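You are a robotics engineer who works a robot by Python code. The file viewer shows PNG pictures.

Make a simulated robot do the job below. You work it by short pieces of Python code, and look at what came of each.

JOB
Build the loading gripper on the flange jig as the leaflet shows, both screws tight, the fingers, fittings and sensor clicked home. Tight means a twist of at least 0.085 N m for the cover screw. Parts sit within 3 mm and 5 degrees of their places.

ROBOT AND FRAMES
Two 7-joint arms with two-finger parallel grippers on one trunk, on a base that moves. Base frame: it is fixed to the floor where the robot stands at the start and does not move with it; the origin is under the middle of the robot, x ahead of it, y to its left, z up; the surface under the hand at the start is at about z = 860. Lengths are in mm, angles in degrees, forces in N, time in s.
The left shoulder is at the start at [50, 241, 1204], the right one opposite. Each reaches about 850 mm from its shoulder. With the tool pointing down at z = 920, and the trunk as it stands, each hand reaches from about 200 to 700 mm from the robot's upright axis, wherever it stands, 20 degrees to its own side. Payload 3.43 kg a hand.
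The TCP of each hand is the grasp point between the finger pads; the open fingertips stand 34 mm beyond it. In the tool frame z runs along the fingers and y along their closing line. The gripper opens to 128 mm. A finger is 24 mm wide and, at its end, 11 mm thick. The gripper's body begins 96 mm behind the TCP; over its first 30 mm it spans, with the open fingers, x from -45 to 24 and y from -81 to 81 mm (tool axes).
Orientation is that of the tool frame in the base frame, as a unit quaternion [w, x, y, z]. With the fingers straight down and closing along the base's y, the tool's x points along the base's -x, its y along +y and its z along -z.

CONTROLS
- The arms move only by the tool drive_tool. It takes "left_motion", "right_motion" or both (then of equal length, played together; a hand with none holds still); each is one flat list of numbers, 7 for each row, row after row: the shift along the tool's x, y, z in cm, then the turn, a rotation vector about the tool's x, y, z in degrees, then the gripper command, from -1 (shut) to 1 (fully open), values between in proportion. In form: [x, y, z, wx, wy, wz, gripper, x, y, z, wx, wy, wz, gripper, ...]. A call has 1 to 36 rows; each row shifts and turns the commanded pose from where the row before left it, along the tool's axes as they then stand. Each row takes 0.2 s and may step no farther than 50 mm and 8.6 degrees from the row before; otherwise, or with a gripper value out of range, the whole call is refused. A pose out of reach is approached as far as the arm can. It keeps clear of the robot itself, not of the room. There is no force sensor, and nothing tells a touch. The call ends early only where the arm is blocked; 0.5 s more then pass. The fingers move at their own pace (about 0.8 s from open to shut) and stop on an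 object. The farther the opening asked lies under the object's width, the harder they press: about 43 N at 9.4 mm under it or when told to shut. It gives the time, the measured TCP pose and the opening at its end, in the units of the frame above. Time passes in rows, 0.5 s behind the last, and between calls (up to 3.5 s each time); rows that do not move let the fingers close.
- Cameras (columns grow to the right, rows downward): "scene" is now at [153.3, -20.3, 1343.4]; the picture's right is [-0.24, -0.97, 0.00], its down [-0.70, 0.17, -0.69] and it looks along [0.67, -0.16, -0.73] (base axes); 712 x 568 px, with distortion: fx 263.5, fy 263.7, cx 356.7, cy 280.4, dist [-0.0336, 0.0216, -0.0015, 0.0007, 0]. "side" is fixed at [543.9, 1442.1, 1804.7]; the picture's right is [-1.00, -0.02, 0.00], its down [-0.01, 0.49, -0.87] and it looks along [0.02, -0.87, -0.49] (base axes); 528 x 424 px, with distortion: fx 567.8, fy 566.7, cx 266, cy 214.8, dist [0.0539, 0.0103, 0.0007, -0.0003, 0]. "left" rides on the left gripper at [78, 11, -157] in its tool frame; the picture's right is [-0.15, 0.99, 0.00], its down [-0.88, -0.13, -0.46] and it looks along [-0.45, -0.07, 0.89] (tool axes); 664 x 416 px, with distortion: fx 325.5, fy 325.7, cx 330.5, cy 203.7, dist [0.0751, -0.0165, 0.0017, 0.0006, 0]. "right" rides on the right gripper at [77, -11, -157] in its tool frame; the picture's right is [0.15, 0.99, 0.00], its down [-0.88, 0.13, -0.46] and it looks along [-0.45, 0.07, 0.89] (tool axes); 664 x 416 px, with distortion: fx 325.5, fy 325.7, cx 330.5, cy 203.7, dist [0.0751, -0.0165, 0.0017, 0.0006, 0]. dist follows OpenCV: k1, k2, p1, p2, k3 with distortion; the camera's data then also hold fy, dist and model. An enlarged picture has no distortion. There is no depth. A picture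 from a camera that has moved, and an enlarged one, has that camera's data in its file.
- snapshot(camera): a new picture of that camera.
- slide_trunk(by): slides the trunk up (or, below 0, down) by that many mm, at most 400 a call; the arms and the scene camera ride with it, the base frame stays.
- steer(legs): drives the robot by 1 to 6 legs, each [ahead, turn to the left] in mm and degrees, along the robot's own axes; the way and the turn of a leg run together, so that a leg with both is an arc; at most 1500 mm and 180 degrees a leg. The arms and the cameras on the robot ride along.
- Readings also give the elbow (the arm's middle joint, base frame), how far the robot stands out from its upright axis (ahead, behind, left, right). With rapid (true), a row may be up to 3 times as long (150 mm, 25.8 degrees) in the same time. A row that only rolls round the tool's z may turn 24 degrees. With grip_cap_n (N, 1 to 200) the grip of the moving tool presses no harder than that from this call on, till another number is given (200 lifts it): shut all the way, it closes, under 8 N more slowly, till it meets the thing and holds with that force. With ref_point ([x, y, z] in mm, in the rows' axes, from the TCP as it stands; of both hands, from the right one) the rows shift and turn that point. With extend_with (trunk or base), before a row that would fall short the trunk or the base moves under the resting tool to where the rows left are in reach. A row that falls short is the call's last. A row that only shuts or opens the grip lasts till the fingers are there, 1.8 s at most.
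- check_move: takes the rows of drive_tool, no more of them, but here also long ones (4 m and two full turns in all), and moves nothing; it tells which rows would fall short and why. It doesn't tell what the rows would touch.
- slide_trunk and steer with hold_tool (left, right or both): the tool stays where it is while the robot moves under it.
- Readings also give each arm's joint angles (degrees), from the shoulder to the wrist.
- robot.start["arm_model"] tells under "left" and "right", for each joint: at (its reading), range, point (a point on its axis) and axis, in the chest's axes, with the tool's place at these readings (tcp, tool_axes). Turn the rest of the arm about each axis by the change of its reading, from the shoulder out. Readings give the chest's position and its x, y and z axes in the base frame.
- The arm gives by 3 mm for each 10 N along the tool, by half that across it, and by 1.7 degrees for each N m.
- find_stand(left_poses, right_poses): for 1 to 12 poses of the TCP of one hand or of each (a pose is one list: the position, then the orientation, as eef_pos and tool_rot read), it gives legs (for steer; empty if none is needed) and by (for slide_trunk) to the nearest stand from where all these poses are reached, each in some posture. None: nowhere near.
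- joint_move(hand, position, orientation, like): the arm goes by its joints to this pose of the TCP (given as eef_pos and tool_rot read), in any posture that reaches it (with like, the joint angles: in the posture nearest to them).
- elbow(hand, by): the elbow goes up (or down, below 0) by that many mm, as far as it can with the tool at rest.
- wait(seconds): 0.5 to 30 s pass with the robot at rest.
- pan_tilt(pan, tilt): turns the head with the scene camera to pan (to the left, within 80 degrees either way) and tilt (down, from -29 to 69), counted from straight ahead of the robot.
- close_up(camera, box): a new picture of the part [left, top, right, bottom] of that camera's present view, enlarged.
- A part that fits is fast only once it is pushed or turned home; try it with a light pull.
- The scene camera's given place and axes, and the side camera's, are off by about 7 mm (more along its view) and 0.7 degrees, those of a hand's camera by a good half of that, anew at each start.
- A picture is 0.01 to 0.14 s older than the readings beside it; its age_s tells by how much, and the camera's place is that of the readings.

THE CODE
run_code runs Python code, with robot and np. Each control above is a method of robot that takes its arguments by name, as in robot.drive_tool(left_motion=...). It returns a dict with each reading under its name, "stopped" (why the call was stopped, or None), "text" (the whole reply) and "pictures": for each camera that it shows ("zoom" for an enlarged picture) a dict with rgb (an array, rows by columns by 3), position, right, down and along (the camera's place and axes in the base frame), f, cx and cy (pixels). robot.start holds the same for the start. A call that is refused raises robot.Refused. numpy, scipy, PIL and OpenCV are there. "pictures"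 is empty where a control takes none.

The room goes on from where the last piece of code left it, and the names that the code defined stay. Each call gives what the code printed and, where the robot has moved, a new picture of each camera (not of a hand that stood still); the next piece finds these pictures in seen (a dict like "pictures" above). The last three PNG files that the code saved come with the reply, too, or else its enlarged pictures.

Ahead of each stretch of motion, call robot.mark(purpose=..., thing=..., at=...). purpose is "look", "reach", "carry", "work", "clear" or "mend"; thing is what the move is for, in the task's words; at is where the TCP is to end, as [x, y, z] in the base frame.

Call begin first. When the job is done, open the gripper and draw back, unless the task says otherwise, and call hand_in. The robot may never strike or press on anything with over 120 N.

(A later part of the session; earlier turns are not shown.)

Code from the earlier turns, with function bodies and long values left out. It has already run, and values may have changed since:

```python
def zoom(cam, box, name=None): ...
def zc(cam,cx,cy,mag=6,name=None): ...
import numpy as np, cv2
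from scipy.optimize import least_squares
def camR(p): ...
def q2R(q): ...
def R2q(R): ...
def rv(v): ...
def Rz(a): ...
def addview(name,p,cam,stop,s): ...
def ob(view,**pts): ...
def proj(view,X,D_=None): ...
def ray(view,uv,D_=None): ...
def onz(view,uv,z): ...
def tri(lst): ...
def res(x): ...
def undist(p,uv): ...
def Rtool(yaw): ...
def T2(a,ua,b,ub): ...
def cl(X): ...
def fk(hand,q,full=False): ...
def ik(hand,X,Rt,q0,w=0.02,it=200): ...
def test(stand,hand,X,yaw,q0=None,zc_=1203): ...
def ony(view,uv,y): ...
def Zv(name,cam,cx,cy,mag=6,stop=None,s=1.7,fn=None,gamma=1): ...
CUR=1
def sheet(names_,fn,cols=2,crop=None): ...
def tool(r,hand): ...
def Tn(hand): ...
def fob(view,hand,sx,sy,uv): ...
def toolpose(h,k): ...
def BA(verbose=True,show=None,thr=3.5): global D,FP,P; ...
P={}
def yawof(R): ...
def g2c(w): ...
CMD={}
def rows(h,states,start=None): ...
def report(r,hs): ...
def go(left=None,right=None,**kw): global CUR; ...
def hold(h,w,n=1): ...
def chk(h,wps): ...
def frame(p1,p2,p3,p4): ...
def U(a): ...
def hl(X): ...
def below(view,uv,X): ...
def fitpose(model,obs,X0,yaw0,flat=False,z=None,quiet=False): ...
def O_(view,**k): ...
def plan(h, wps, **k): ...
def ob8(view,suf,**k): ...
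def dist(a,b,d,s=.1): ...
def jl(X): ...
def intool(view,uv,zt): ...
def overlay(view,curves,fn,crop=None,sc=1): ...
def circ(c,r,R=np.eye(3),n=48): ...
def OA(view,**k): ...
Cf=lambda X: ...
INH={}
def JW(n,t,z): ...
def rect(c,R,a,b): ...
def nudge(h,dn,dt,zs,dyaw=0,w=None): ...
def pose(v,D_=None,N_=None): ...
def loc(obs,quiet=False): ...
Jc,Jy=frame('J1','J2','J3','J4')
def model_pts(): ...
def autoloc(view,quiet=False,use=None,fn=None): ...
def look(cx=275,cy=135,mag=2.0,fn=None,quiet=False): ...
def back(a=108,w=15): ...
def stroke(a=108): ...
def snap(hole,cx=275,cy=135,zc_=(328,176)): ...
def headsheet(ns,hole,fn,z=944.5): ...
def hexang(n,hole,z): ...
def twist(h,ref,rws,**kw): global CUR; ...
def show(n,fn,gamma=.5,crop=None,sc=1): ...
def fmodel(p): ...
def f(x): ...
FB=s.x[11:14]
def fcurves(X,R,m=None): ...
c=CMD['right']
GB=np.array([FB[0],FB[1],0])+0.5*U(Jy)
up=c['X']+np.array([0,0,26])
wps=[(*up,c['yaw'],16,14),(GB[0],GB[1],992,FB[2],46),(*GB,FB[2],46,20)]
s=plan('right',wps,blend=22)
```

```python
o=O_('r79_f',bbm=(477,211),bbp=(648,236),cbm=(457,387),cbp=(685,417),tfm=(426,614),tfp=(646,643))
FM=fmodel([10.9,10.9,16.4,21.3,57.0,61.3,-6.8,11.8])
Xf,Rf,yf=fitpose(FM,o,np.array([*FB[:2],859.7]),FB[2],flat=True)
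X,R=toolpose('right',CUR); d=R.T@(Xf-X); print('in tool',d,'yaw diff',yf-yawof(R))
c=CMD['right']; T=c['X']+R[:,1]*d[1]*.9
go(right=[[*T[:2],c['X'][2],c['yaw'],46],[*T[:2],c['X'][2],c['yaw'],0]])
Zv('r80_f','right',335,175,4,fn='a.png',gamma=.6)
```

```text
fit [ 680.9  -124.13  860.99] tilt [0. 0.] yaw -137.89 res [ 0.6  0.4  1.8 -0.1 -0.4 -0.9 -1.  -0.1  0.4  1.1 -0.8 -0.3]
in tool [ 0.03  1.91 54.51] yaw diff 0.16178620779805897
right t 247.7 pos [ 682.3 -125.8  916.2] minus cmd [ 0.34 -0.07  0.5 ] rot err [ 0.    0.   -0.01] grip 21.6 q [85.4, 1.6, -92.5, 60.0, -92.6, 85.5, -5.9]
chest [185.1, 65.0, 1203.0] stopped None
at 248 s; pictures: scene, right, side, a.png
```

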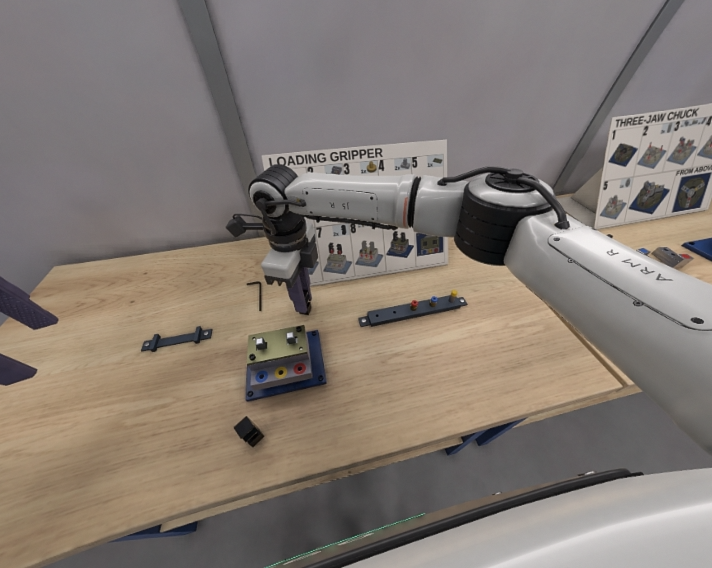

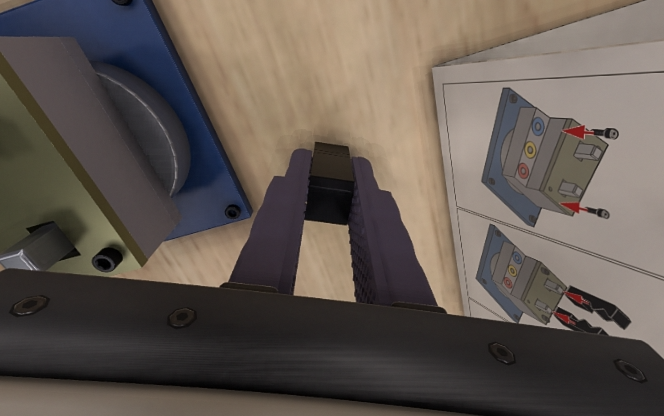

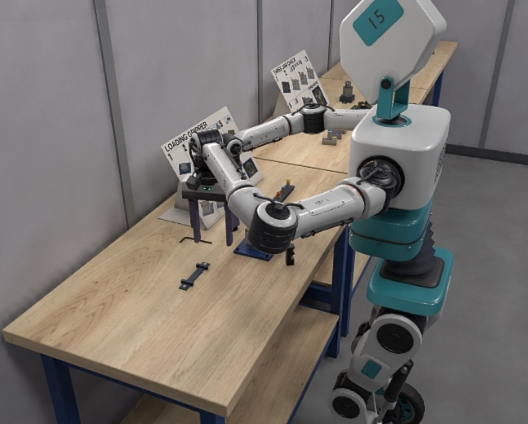

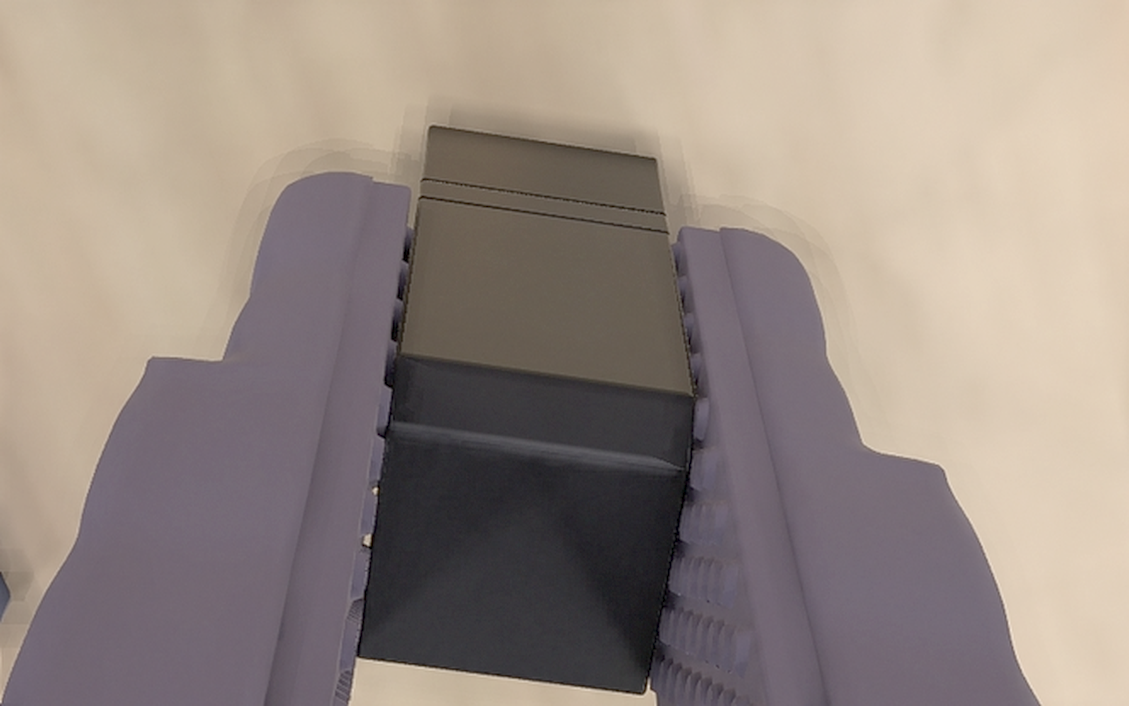

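```python
FM=fmodel([11,11,16.5,21.5,57.5,61.7,-7,12])
o=O_('r80_f',bbm=(429,125),bbp=(657,158),cbm=(396,355),cbp=(694,395),tfm=(358,657),tfp=(648,694),**{'1bm':(423,179),'1bp':(665,214),'2bm':(420,197),'2bp':(668,232)})
X,R=toolpose('right',CUR)
for kw in (dict(flat=True),dict(flat=True,z=859.7),dict(z=859.7)):
    Xf,Rf,yf=fitpose(FM,o,np.array([*FB[:2],859.7]),FB[2],**kw); print('   in tool',R.T@(Xf-X),'yaw diff',yf-yawof(R))
Xf,Rf,yf=fitpose(FM,o,np.array([*FB[:2],859.7]),FB[2],flat=True,z=859.7,quiet=True)
INH['right']=(R.T@(Xf-X),R.T@Rf)
# the posts, from the last localised views
for n in ('r74_h','r76_h','r77_h'):
    overlay(n,[[JW(a,b+t,955.5) for a,b in((-6,-6),(-6,6),(6,6),(6,-6),(-6,-6))] for t in(25.2,-26.1)],n+'.png')
```

```text
fit [ 681.84 -126.42  858.48] tilt [0. 0.] yaw -137.77 res [ 0.1  1.6 -0.1  0.6 -0.1 -0.9  2.3 -0.8 -0.3  0.2 -1.4 -0.9 -1.7  0.7  1.1 -0.3 -1.2  0.5  1.2  0.1]
   in tool [-0.76  0.15 57.72] yaw diff 0.28859035680264356
fit [ 682.15 -126.05  859.7 ] tilt [0. 0.] yaw -137.78 res [-0.5  0.3  0.6 -0.5 -1.2 -0.8  3.7 -0.3 -1.7  2.6 -0.5  1.9 -2.4 -0.4  2.  -1.1 -2.  -0.5  2.1 -0.6]
   in tool [-0.28  0.08 56.5 ] yaw diff 0.275309308139299
fit [ 682.11 -126.11  859.7 ] tilt [-0.09  0.06] yaw -137.76 res [-0.4  0.9  0.7  0.1 -1.3 -1.4  3.6 -1.  -1.8  2.3 -0.5  1.5 -2.3  0.   2.  -0.8 -2.  -0.3  2.1 -0.4]
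   in tool [-0.35  0.1  56.5 ] yaw diff 0.29714662286252747
at 248 s; pictures: r74_h.png, r76_h.png, r77_h.png
```

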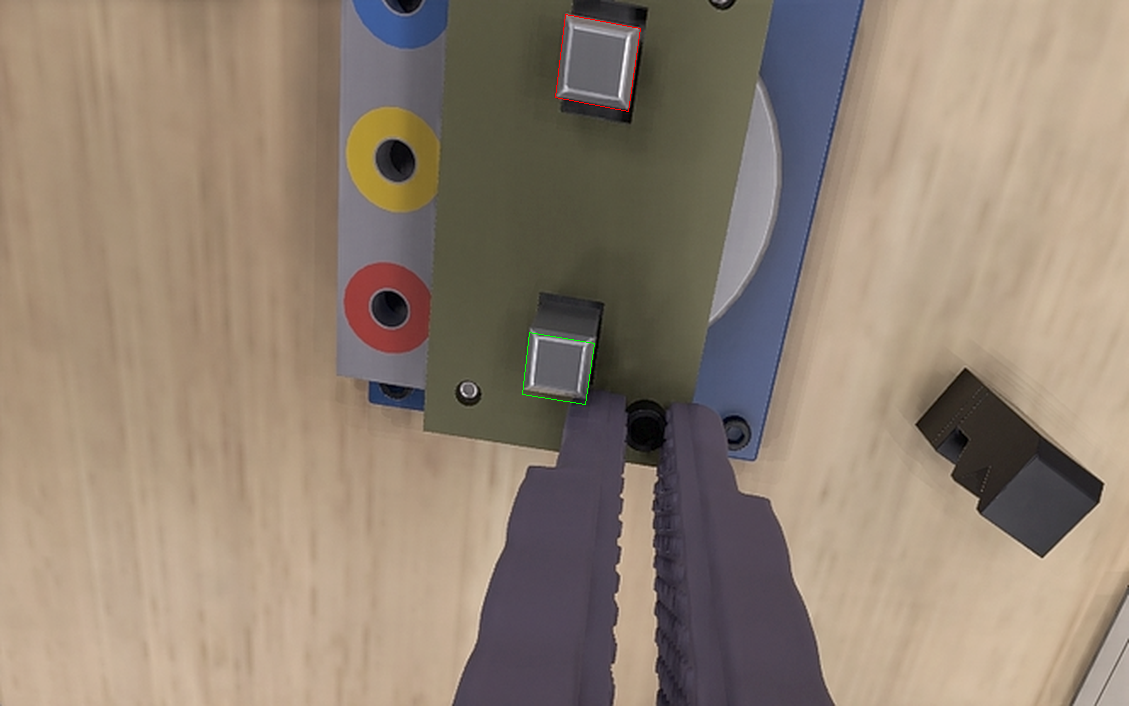

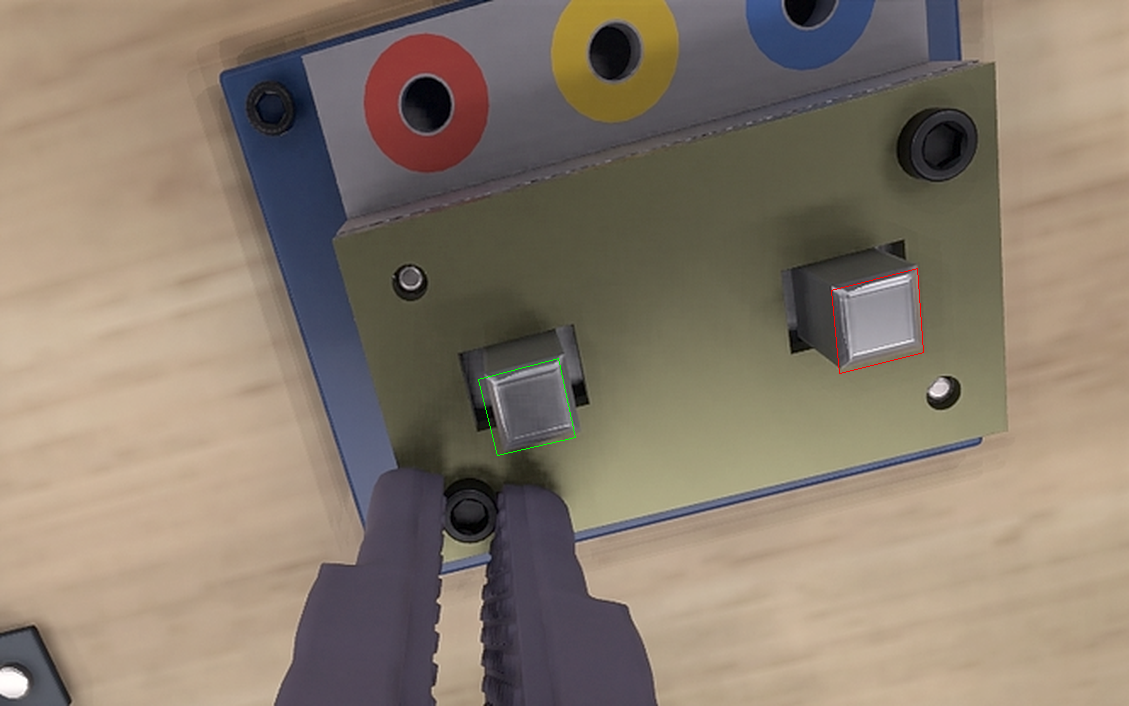

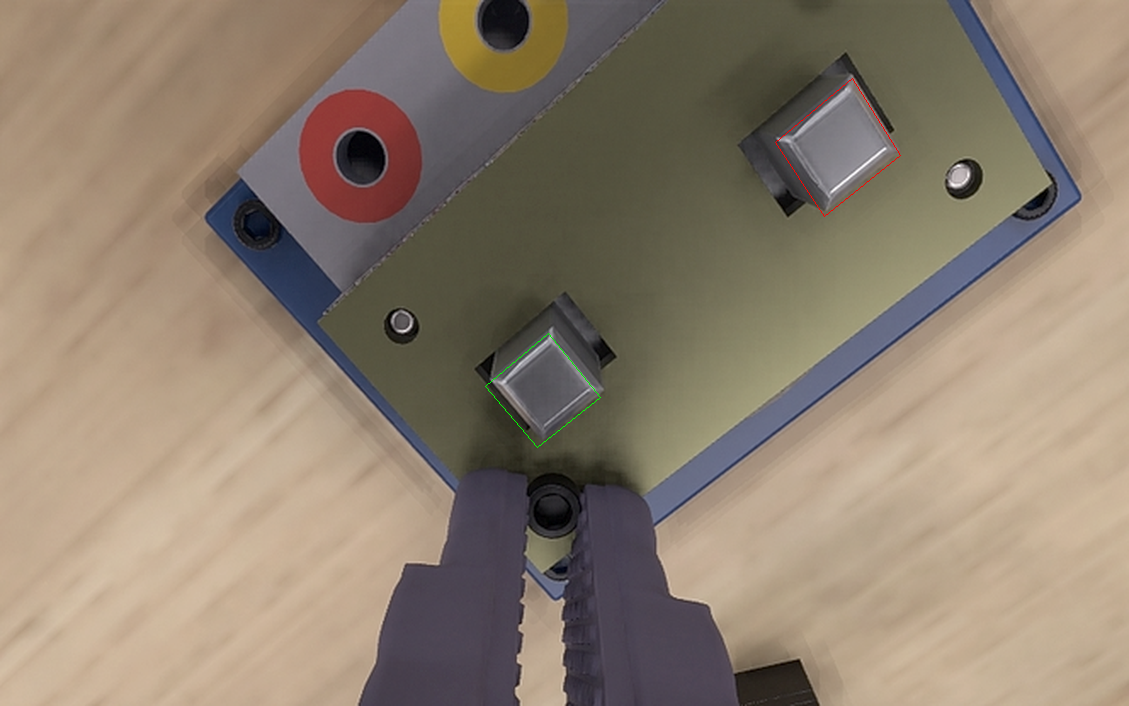

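```python
def ctr(q):
    q=np.array(q,float); h=np.c_[q,np.ones(4)]; p=np.cross(np.cross(h[0],h[2]),np.cross(h[1],h[3])); return p[:2]/p[2]
po={'R':{'r76_h':[(497,378),(556,365),(567,420),(507,435)],'r77_h':[(503,382),(551,343),(588,388),(540,428)],'r74_h':[(534,340),(586,346),(581,393),(531,388)]},
    'L':{'r76_h':[(847,292),(909,277),(913,338),(852,355)],'r77_h':[(789,142),(848,92),(885,141),(825,193)],'r74_h':[(572,27),(630,35),(623,97),(567,90)]}}
PO={}
for k,d in po.items():
    s_=least_squares(lambda X:np.concatenate([proj(v,X)-ctr(q) for v,q in d.items()]),JW(0,0,955)); PO[k]=s_.x; print(k,jl(s_.x),np.round(s_.fun,1))
pin=INH['right'][0]; yawT=Jy-90-0.3
def tcp_for(h,Xpart,yaw): return np.array(Xpart)-Rtool(yaw)@INH[h][0]
T=tcp_for('right',[*PO['L'][:2],955.5+7.5],yawT); print(T,jl(T))
c=CMD['right']
m1=JW(85,-28,T[2]+10)
wps=[(c['X'][0],c['X'][1],c['X'][2]+70,c['yaw'],0,30),(*m1,c['yaw']+8,0),(T[0],T[1],T[2]+10,yawT,0,30),(*T,yawT,0,8)]
chk('right',wps); s=plan('right',wps,blend=30)
print(np.round([[*jl(q[:3])[:2],q[2]-56.5,q[3]] for q in s],1))
```

```text
R [ -0.48 -25.4  954.46] [-1.2  3.2 -1.1 -0.5 -1.6 -3.4]
L [ -0.44  25.72 954.37] [-2.1  0.9  1.1  1.5 -2.6 -2.9]
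[ 599.07   -8.07 1019.5 ] [  -0.52   26.01 1019.5 ]
every row is in reach
[[ 121.1  -50.9  871.2 -138. ]
 [ 121.1  -50.9  896.4 -138. ]
 [ 117.7  -48.7  925.4 -137.3]
 [ 104.1  -40.1  949.8 -134.3]
 [  84.3  -27.6  967.5 -130. ]
 [  60.1  -12.3  973.  -125. ]
 [  35.2    3.4  973.  -120. ]
 [  11.7   18.3  973.  -115.3]
 [  -0.5   26.   969.5 -112.8]
 [  -0.5   26.   963.  -112.8]]
at 248 s; pictures: scene, side
```

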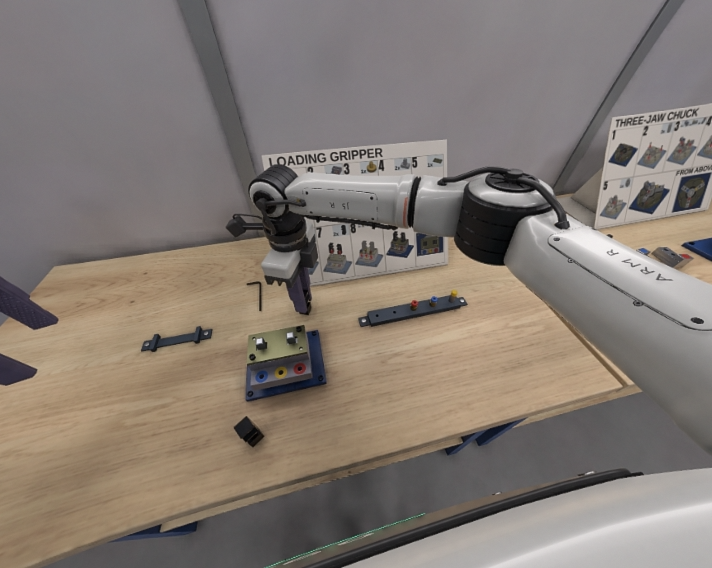

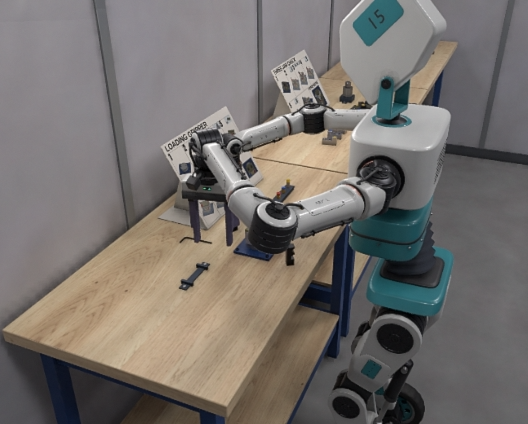

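```python
robot.mark(purpose='carry',thing='first black finger',at=[float(T[0]),float(T[1]),float(T[2]-24)])
go(right=s)
X,R=look(300,140,2.2,fn='a.png')
Xf=X+R@INH['right'][0]; Rf=R@INH['right'][1]; print('finger',jl(Xf),'yaw',np.degrees(np.arctan2(Rf[1,0],Rf[0,0]))-(Jy-90),'up',Rf[:,2])
Zv('r%d_f'%CUR,'right',335,150,5,gamma=.55)
overlay('r%d_f'%CUR,fcurves(Xf,Rf)+[[JW(a-.3,b+25.5,z) for a,b in((-6,-6),(-6,6),(6,6),(6,-6),(-6,-6))] for z in(936.9,952.5)],'b.png')
Zv('d%d_j'%CUR,'scene',270,335,6,fn='c.png',gamma=.7)
```

```text
right t 250.1 pos [ 598.6   -7.2 1018.6] minus cmd [-0.47  0.87 -0.9 ] rot err [-0.06  0.1   0.39] grip 21.6 q [94.8, -3.3, -86.2, 80.0, -85.9, 94.4, -6.4]
chest [185.3, 65.0, 1203.0] stopped None
auto r81_h [-1.47  0.88 -0.47 -0.64 -0.64  0.42] n {'R': 11, 'Y': 40, 'B': 40, 'c': 11, 'H': 13} med 0.07
finger [ -2.13  26.16 961.64] yaw 0.7778238386043625 up [-0.01  0.01  1.  ]
at 250 s; pictures: scene, right, side, a.png, b.png, c.png
```

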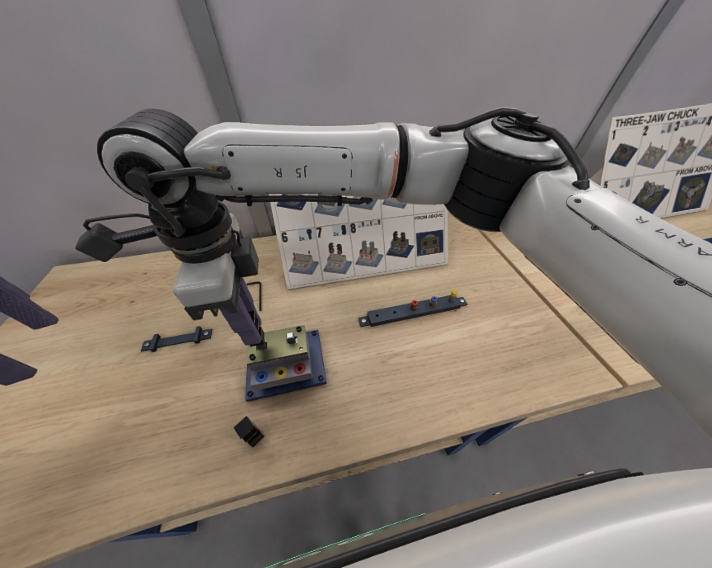

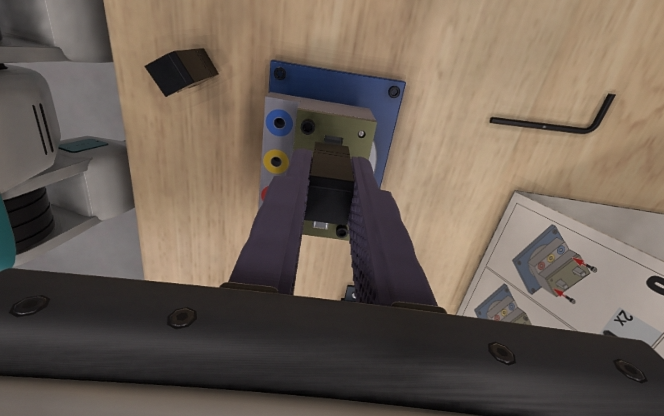

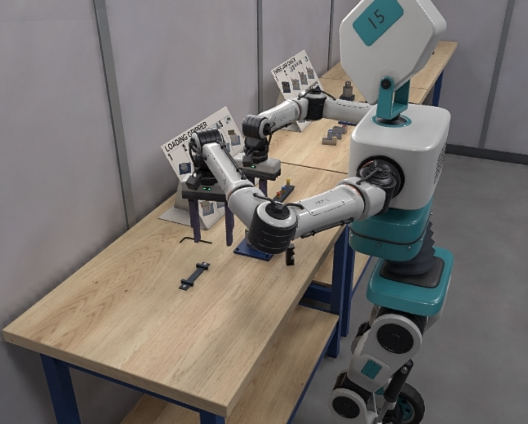

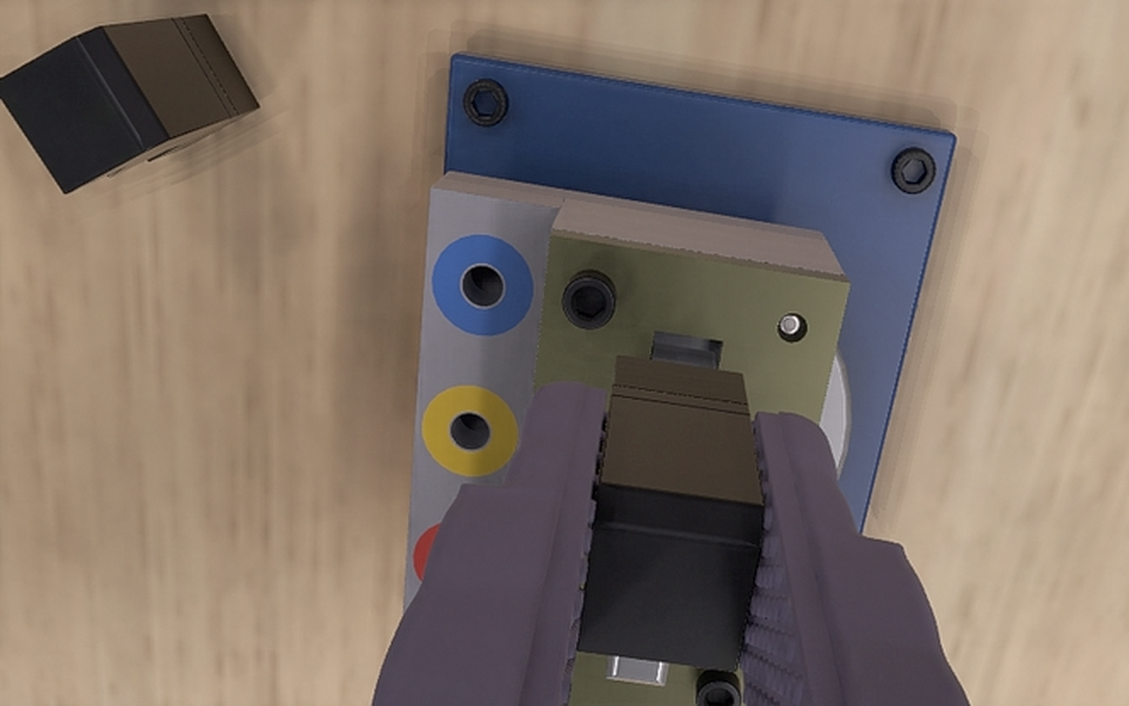

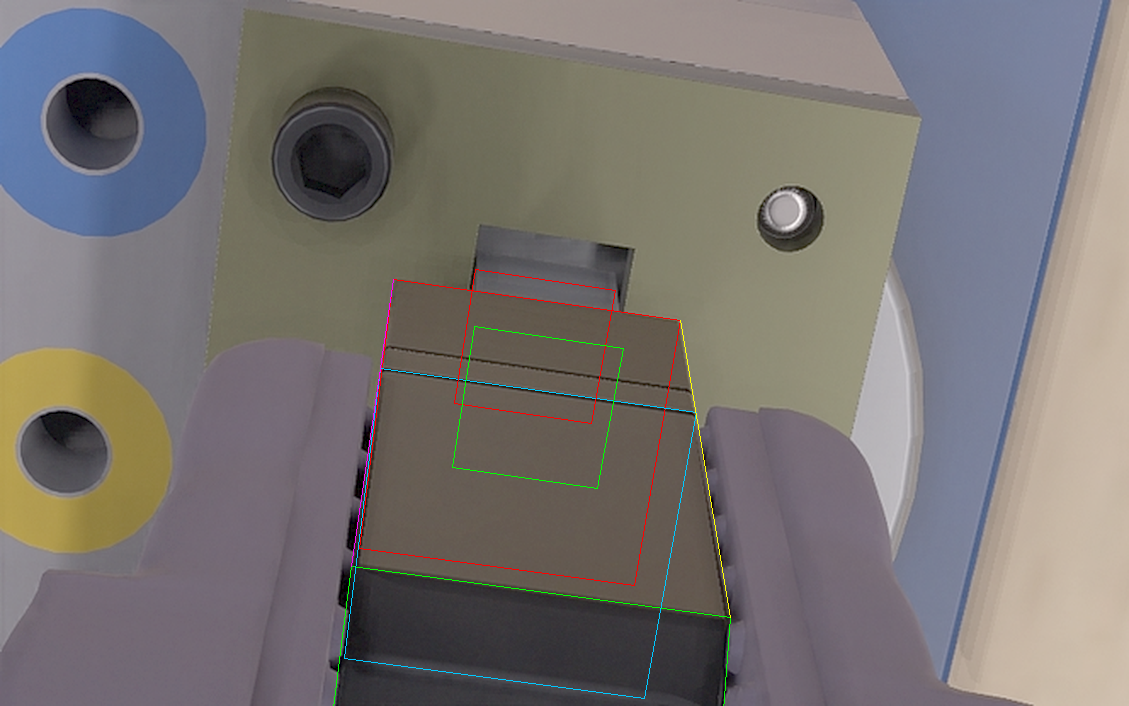

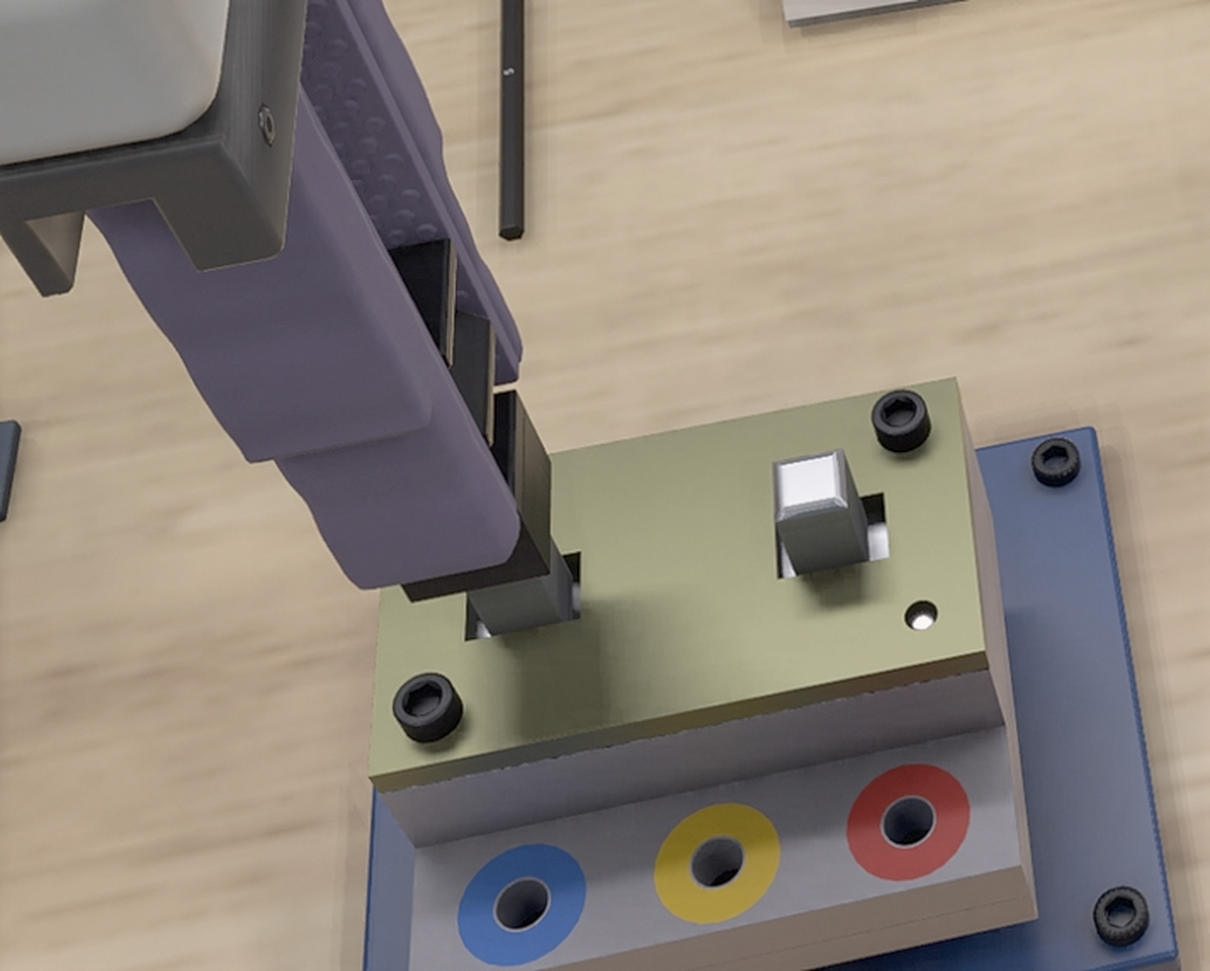

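```python
autoloc('d81_j')
o=O_('r81_f',bbm=(393,279),bbp=(681,320),cbm=(352,566),cbp=(731,617))+O_('d81_j',bbm=(411,601),bfm=(550,573),bfp=(552,455),**{'2fp':(516,391)})
Xg,Rg,yg=fitpose(FM,o,Xf,Jy-90); print(jl(Xg),yg-(Jy-90))
Xg,Rg,yg=fitpose(FM,o,Xf,Jy-90,flat=True); print(jl(Xg),yg-(Jy-90))
def post(n,t,zs=(936.9,952.5)): return [[JW(a+n,b+t,z) for a,b in((-6,-6),(-6,6),(6,6),(6,-6),(-6,-6))] for z in zs]
overlay('d81_j',fcurves(Xg,Rg)+post(-.2,25.5)+post(-.2,-25.4),'a.png',(340,330,1000,780),1.8)
```

```text
auto d81_j [ 7.33  0.02  4.27 -0.01 -0.99 -0.13] n {'R': 38, 'Y': 40, 'B': 35, 'c': 18, 'H': 11} med 0.1
fit [597.73  -7.66 961.16] tilt [-0.83 -0.63] yaw -111.56 res [ 2.7  3.1  1.   1.6  0.3  0.8 -0.5 -0.5 -1.5  4.8  0.1  2.3 -2.   4.9 -3.9 -1.7]
[ -1.92  25.88 961.16] 0.9629224261704508
fit [597.42  -7.27 960.93] tilt [0. 0.] yaw -111.28 res [-3.4 -0.  -4.8 -4.1  6.7  7.7  5.4  2.3 -2.9  7.6 -0.8  5.1 -2.9  8.8 -3.5  0.4]
[ -2.35  26.11 960.93] 1.2383050706686305
at 250 s; pictures: a.png
```

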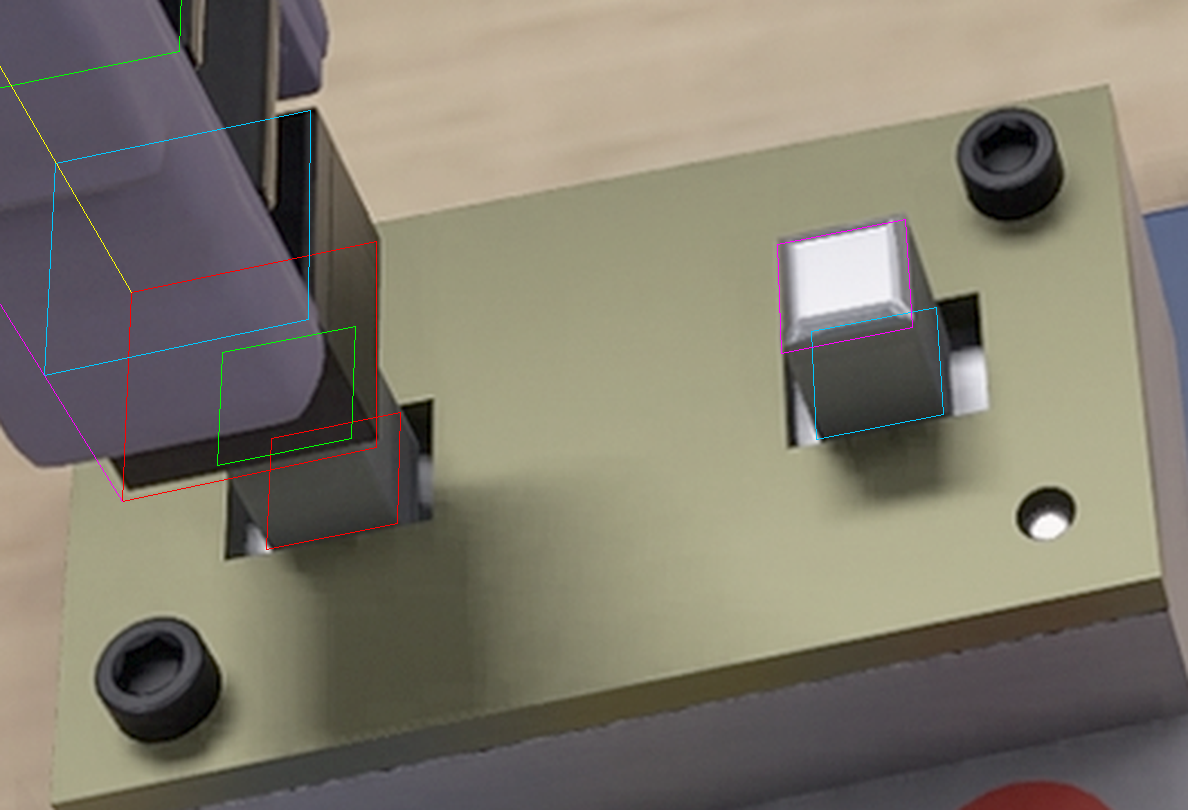

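```python
go(right=nudge('right',1.6,-0.4,[-1,-3,-5.5,-8,-10.5,-13],dyaw=-.7))
def fstate(h,mag=2.2):
    n='%s%d_h'%(h[0],CUR); Zv(n,h,300,140,mag,gamma=.8); autoloc(n); X,R=toolpose(h,CUR)
    Xf=X+R@INH[h][0]; Rf=R@INH[h][1]; print('finger',jl(Xf),'yaw',(np.degrees(np.arctan2(Rf[1,0],Rf[0,0]))-(Jy-90)+90)%180-90,'up',Rf[:,2])
    Zv('%s%d_f'%(h[0],CUR),h,335,165,4,gamma=.55); overlay('%s%d_f'%(h[0],CUR),fcurves(Xf,Rf),'b.png')
    Zv('d%d_j'%CUR,'scene',270,335,6,fn='c.png',gamma=.7); return Xf,Rf
Xf,Rf=fstate('right')
```

```text
right t 251.6 pos [ 599.7   -8.9 1005.9] minus cmd [-0.7   0.15 -0.6 ] rot err [ 0.06 -0.1  -0.15] grip 21.6 q [93.8, -3.2, -87.1, 80.0, -86.8, 93.3, -5.6]
chest [185.1, 65.0, 1203.0] stopped None
auto r82_h [-0.71  1.28  0.34 -0.52 -0.27  0.66] n {'R': 11, 'Y': 35, 'B': 40, 'c': 10, 'H': 14} med 0.06
finger [ -0.19  25.83 949.75] yaw -0.2154511125144012 up [-0.01  0.01  1.  ]
at 252 s; pictures: scene, right, side, b.png, c.png
```

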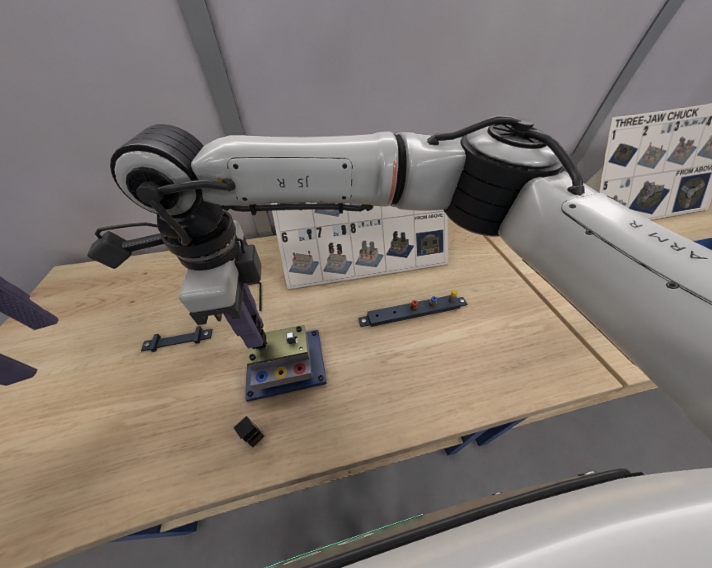

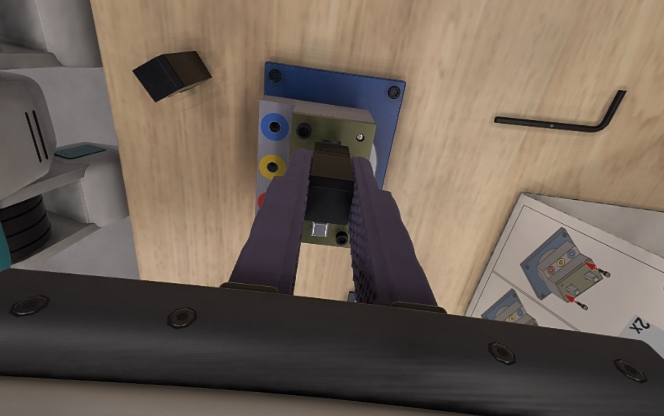

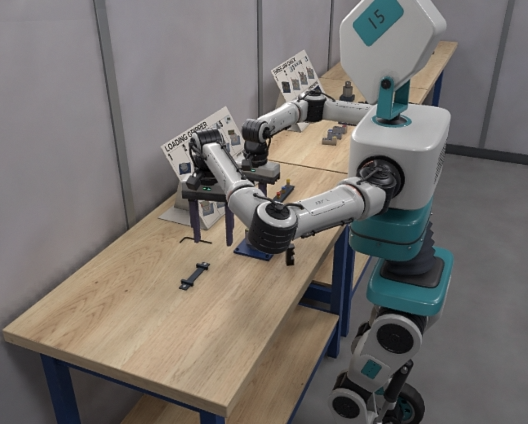

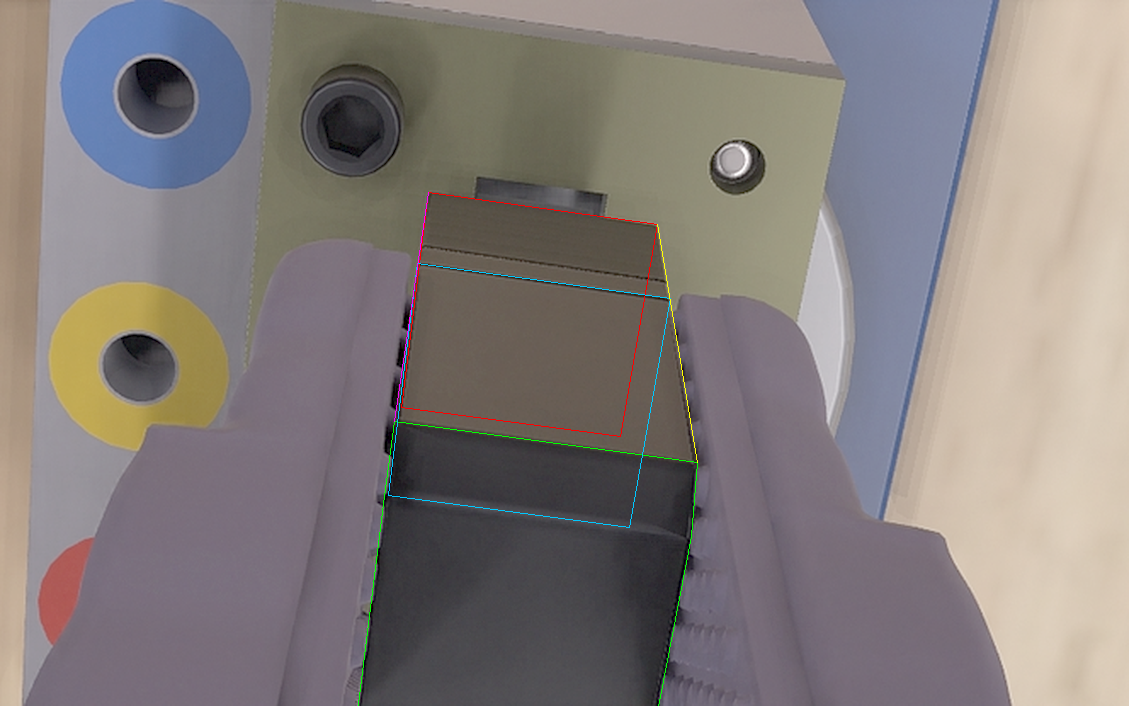

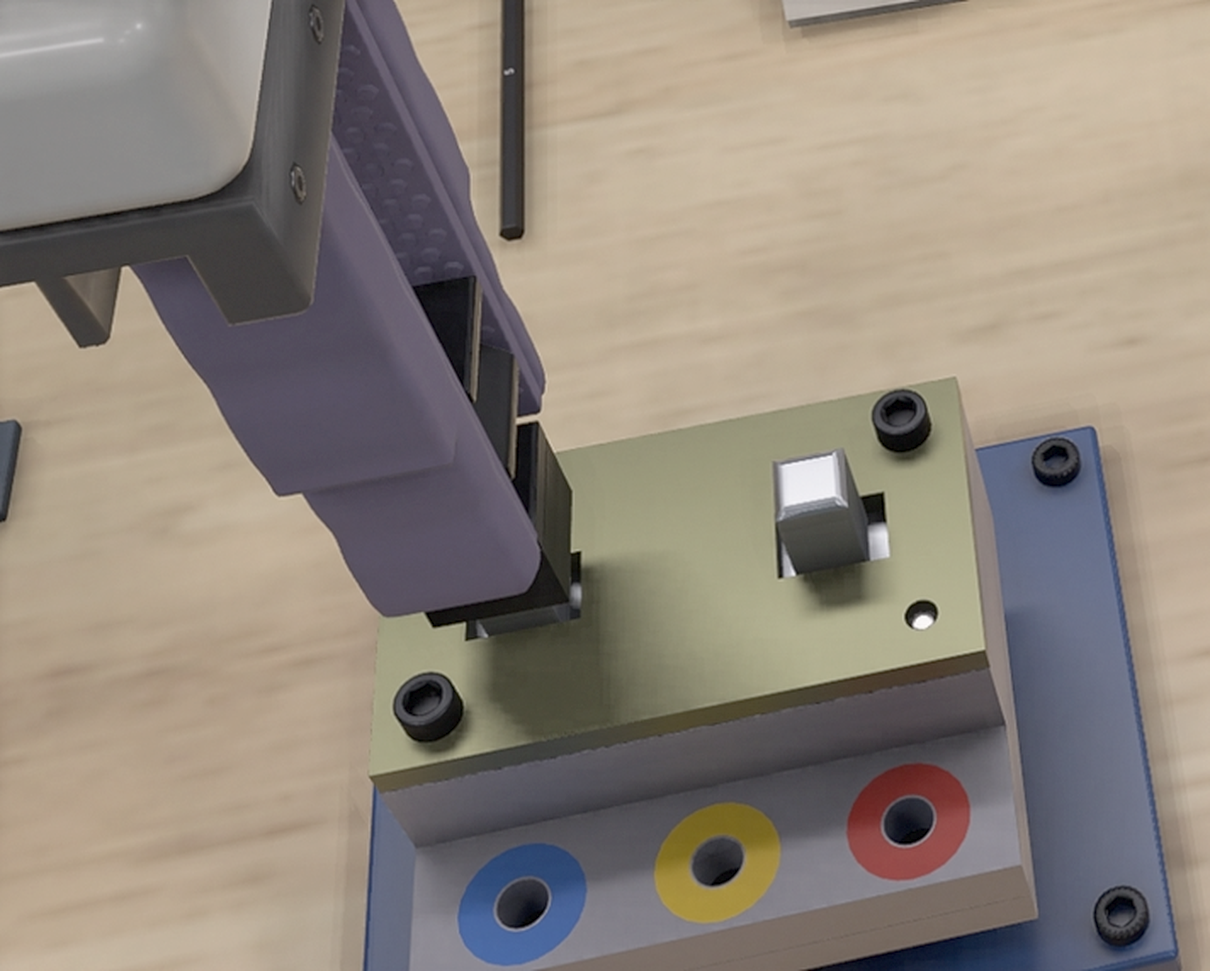

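```python
robot.mark(purpose='work',thing='first black finger',at=[float(CMD['right']['X'][0]),float(CMD['right']['X'][1]),float(CMD['right']['X'][2]-12)])
go(right=nudge('right',0,0,[-2.5,-5.5,-8.5,-11,-13,-15]))
Xf,Rf=fstate('right')
```

```text
right t 253.0 pos [599.3  -9.7 996.5] minus cmd [-1.1  -0.65  5.  ] rot err [-0.1  -0.06 -0.15] grip 21.6 q [92.7, -3.0, -88.0, 80.2, -87.6, 92.4, -5.6]
chest [184.8, 65.2, 1203.5] stopped None
auto r83_h [-0.48  0.3  -1.71 -0.25 -0.14  0.65] n {'R': 12, 'Y': 32, 'B': 40, 'c': 13, 'H': 14} med 0.06
finger [  0.15  24.16 938.29] yaw -0.22468490589589862 up [-0.    0.01  1.  ]
at 253 s; pictures: scene, right, side, b.png, c.png
```

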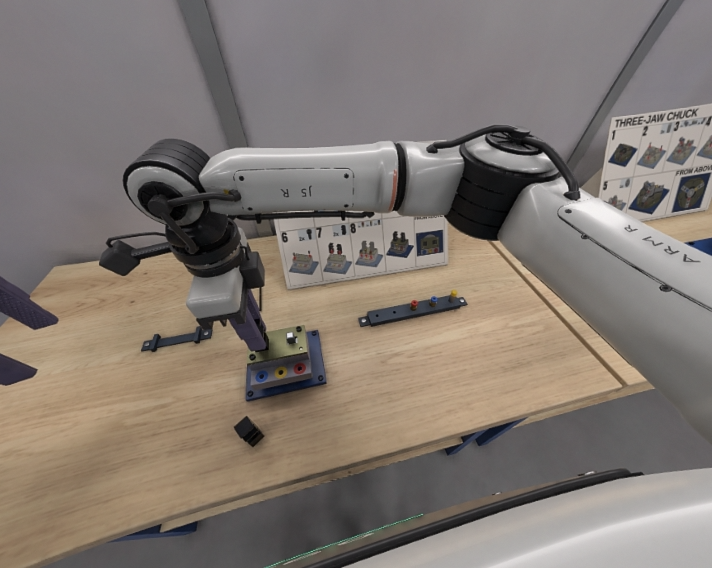

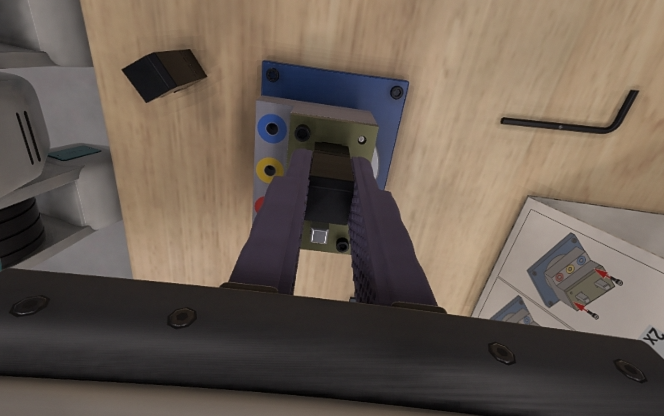

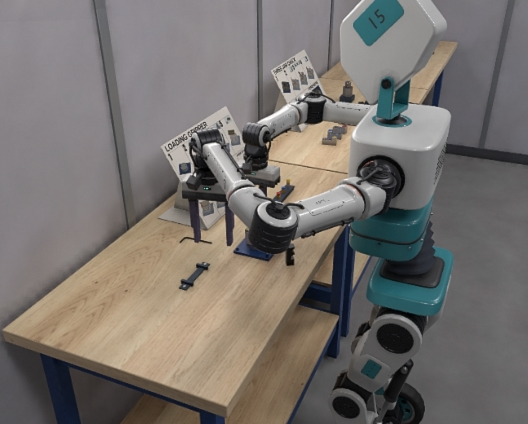

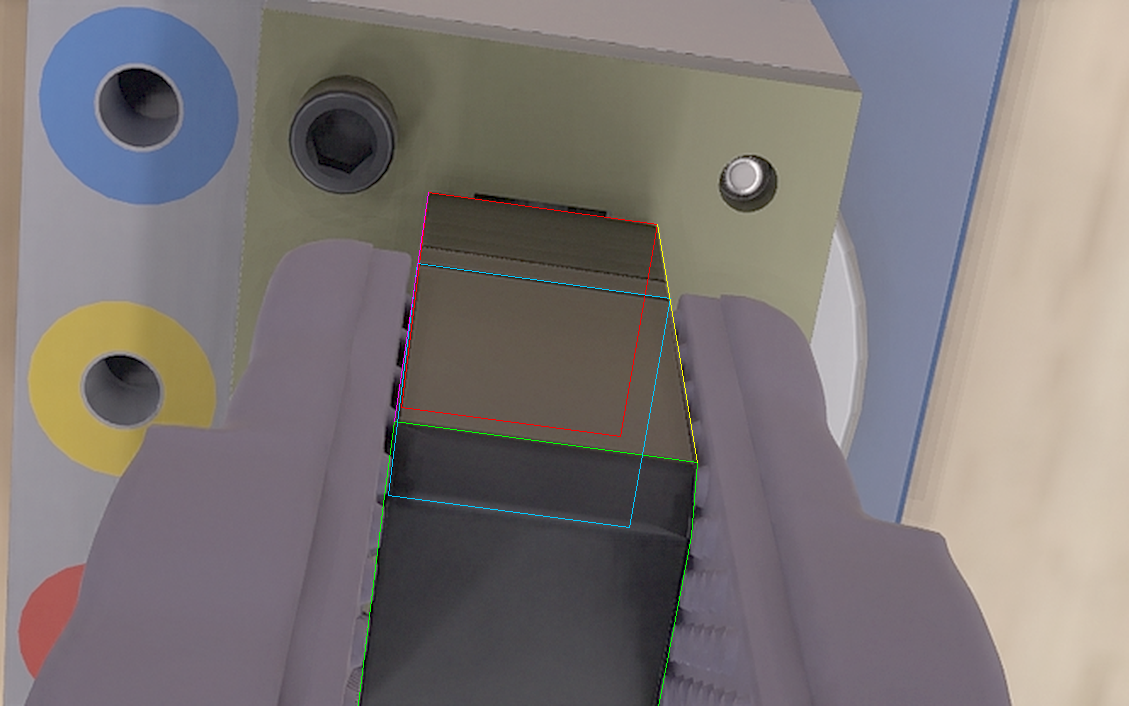

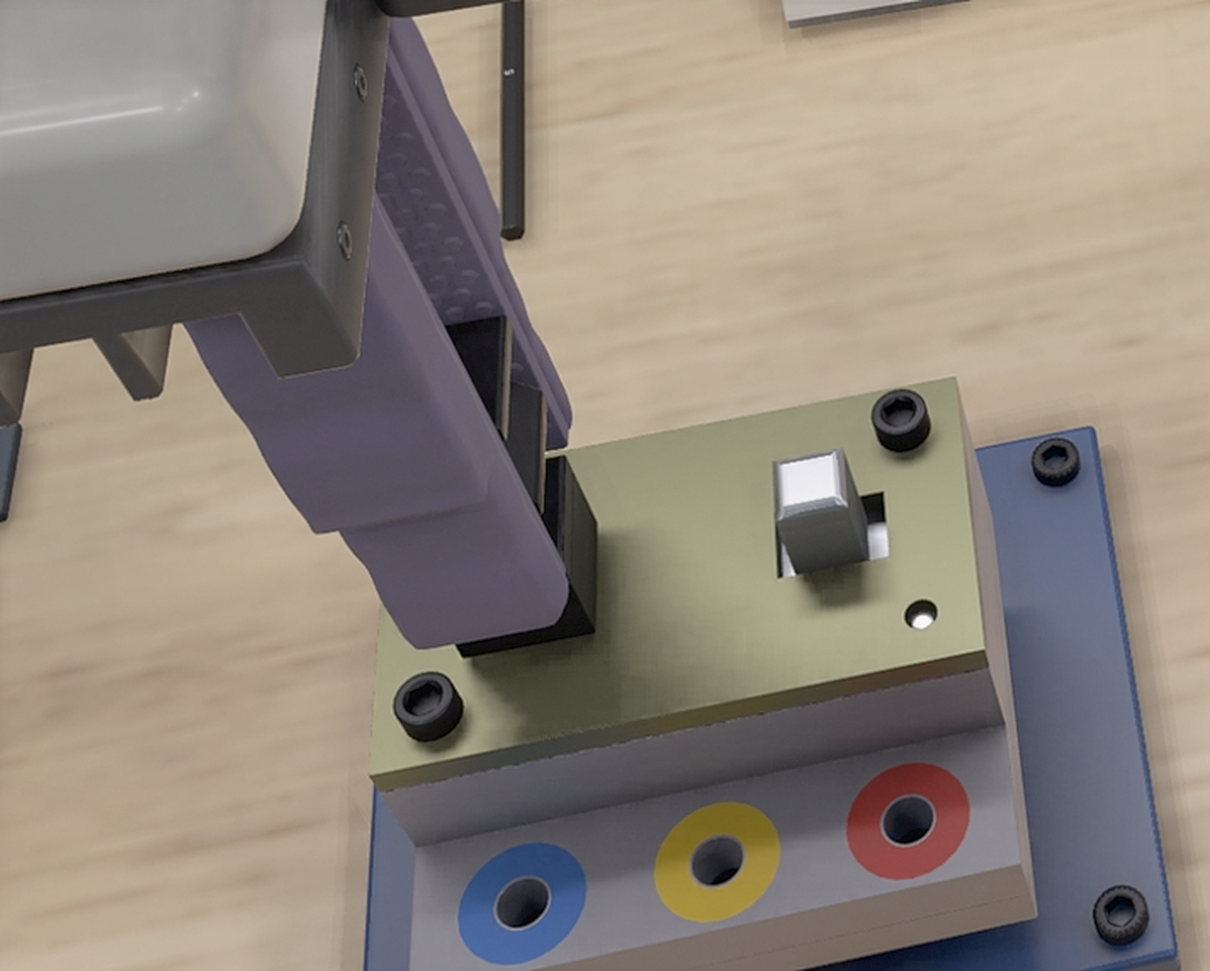

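```python
a=nudge('right',-.2,1.2,[-2,-4.5])
go(right=a)
Xf,Rf=fstate('right')
```

```text
right t 253.5 pos [599.3  -9.5 996.5] minus cmd [-1.37 -1.63  9.5 ] rot err [-0.16  0.03 -0.15] grip 21.6 q [92.7, -3.2, -88.1, 79.9, -87.6, 92.5, -5.7]
chest [183.3, 64.8, 1203.3] stopped None
auto r84_h [-0.5   0.3  -1.64 -0.33 -0.25  0.64] n {'R': 12, 'Y': 32, 'B': 40, 'c': 14, 'H': 14} med 0.05
finger [  0.13  24.22 938.37] yaw -0.23350215436670396 up [-0.    0.01  1.  ]
at 254 s; pictures: scene, side, b.png, c.png
```

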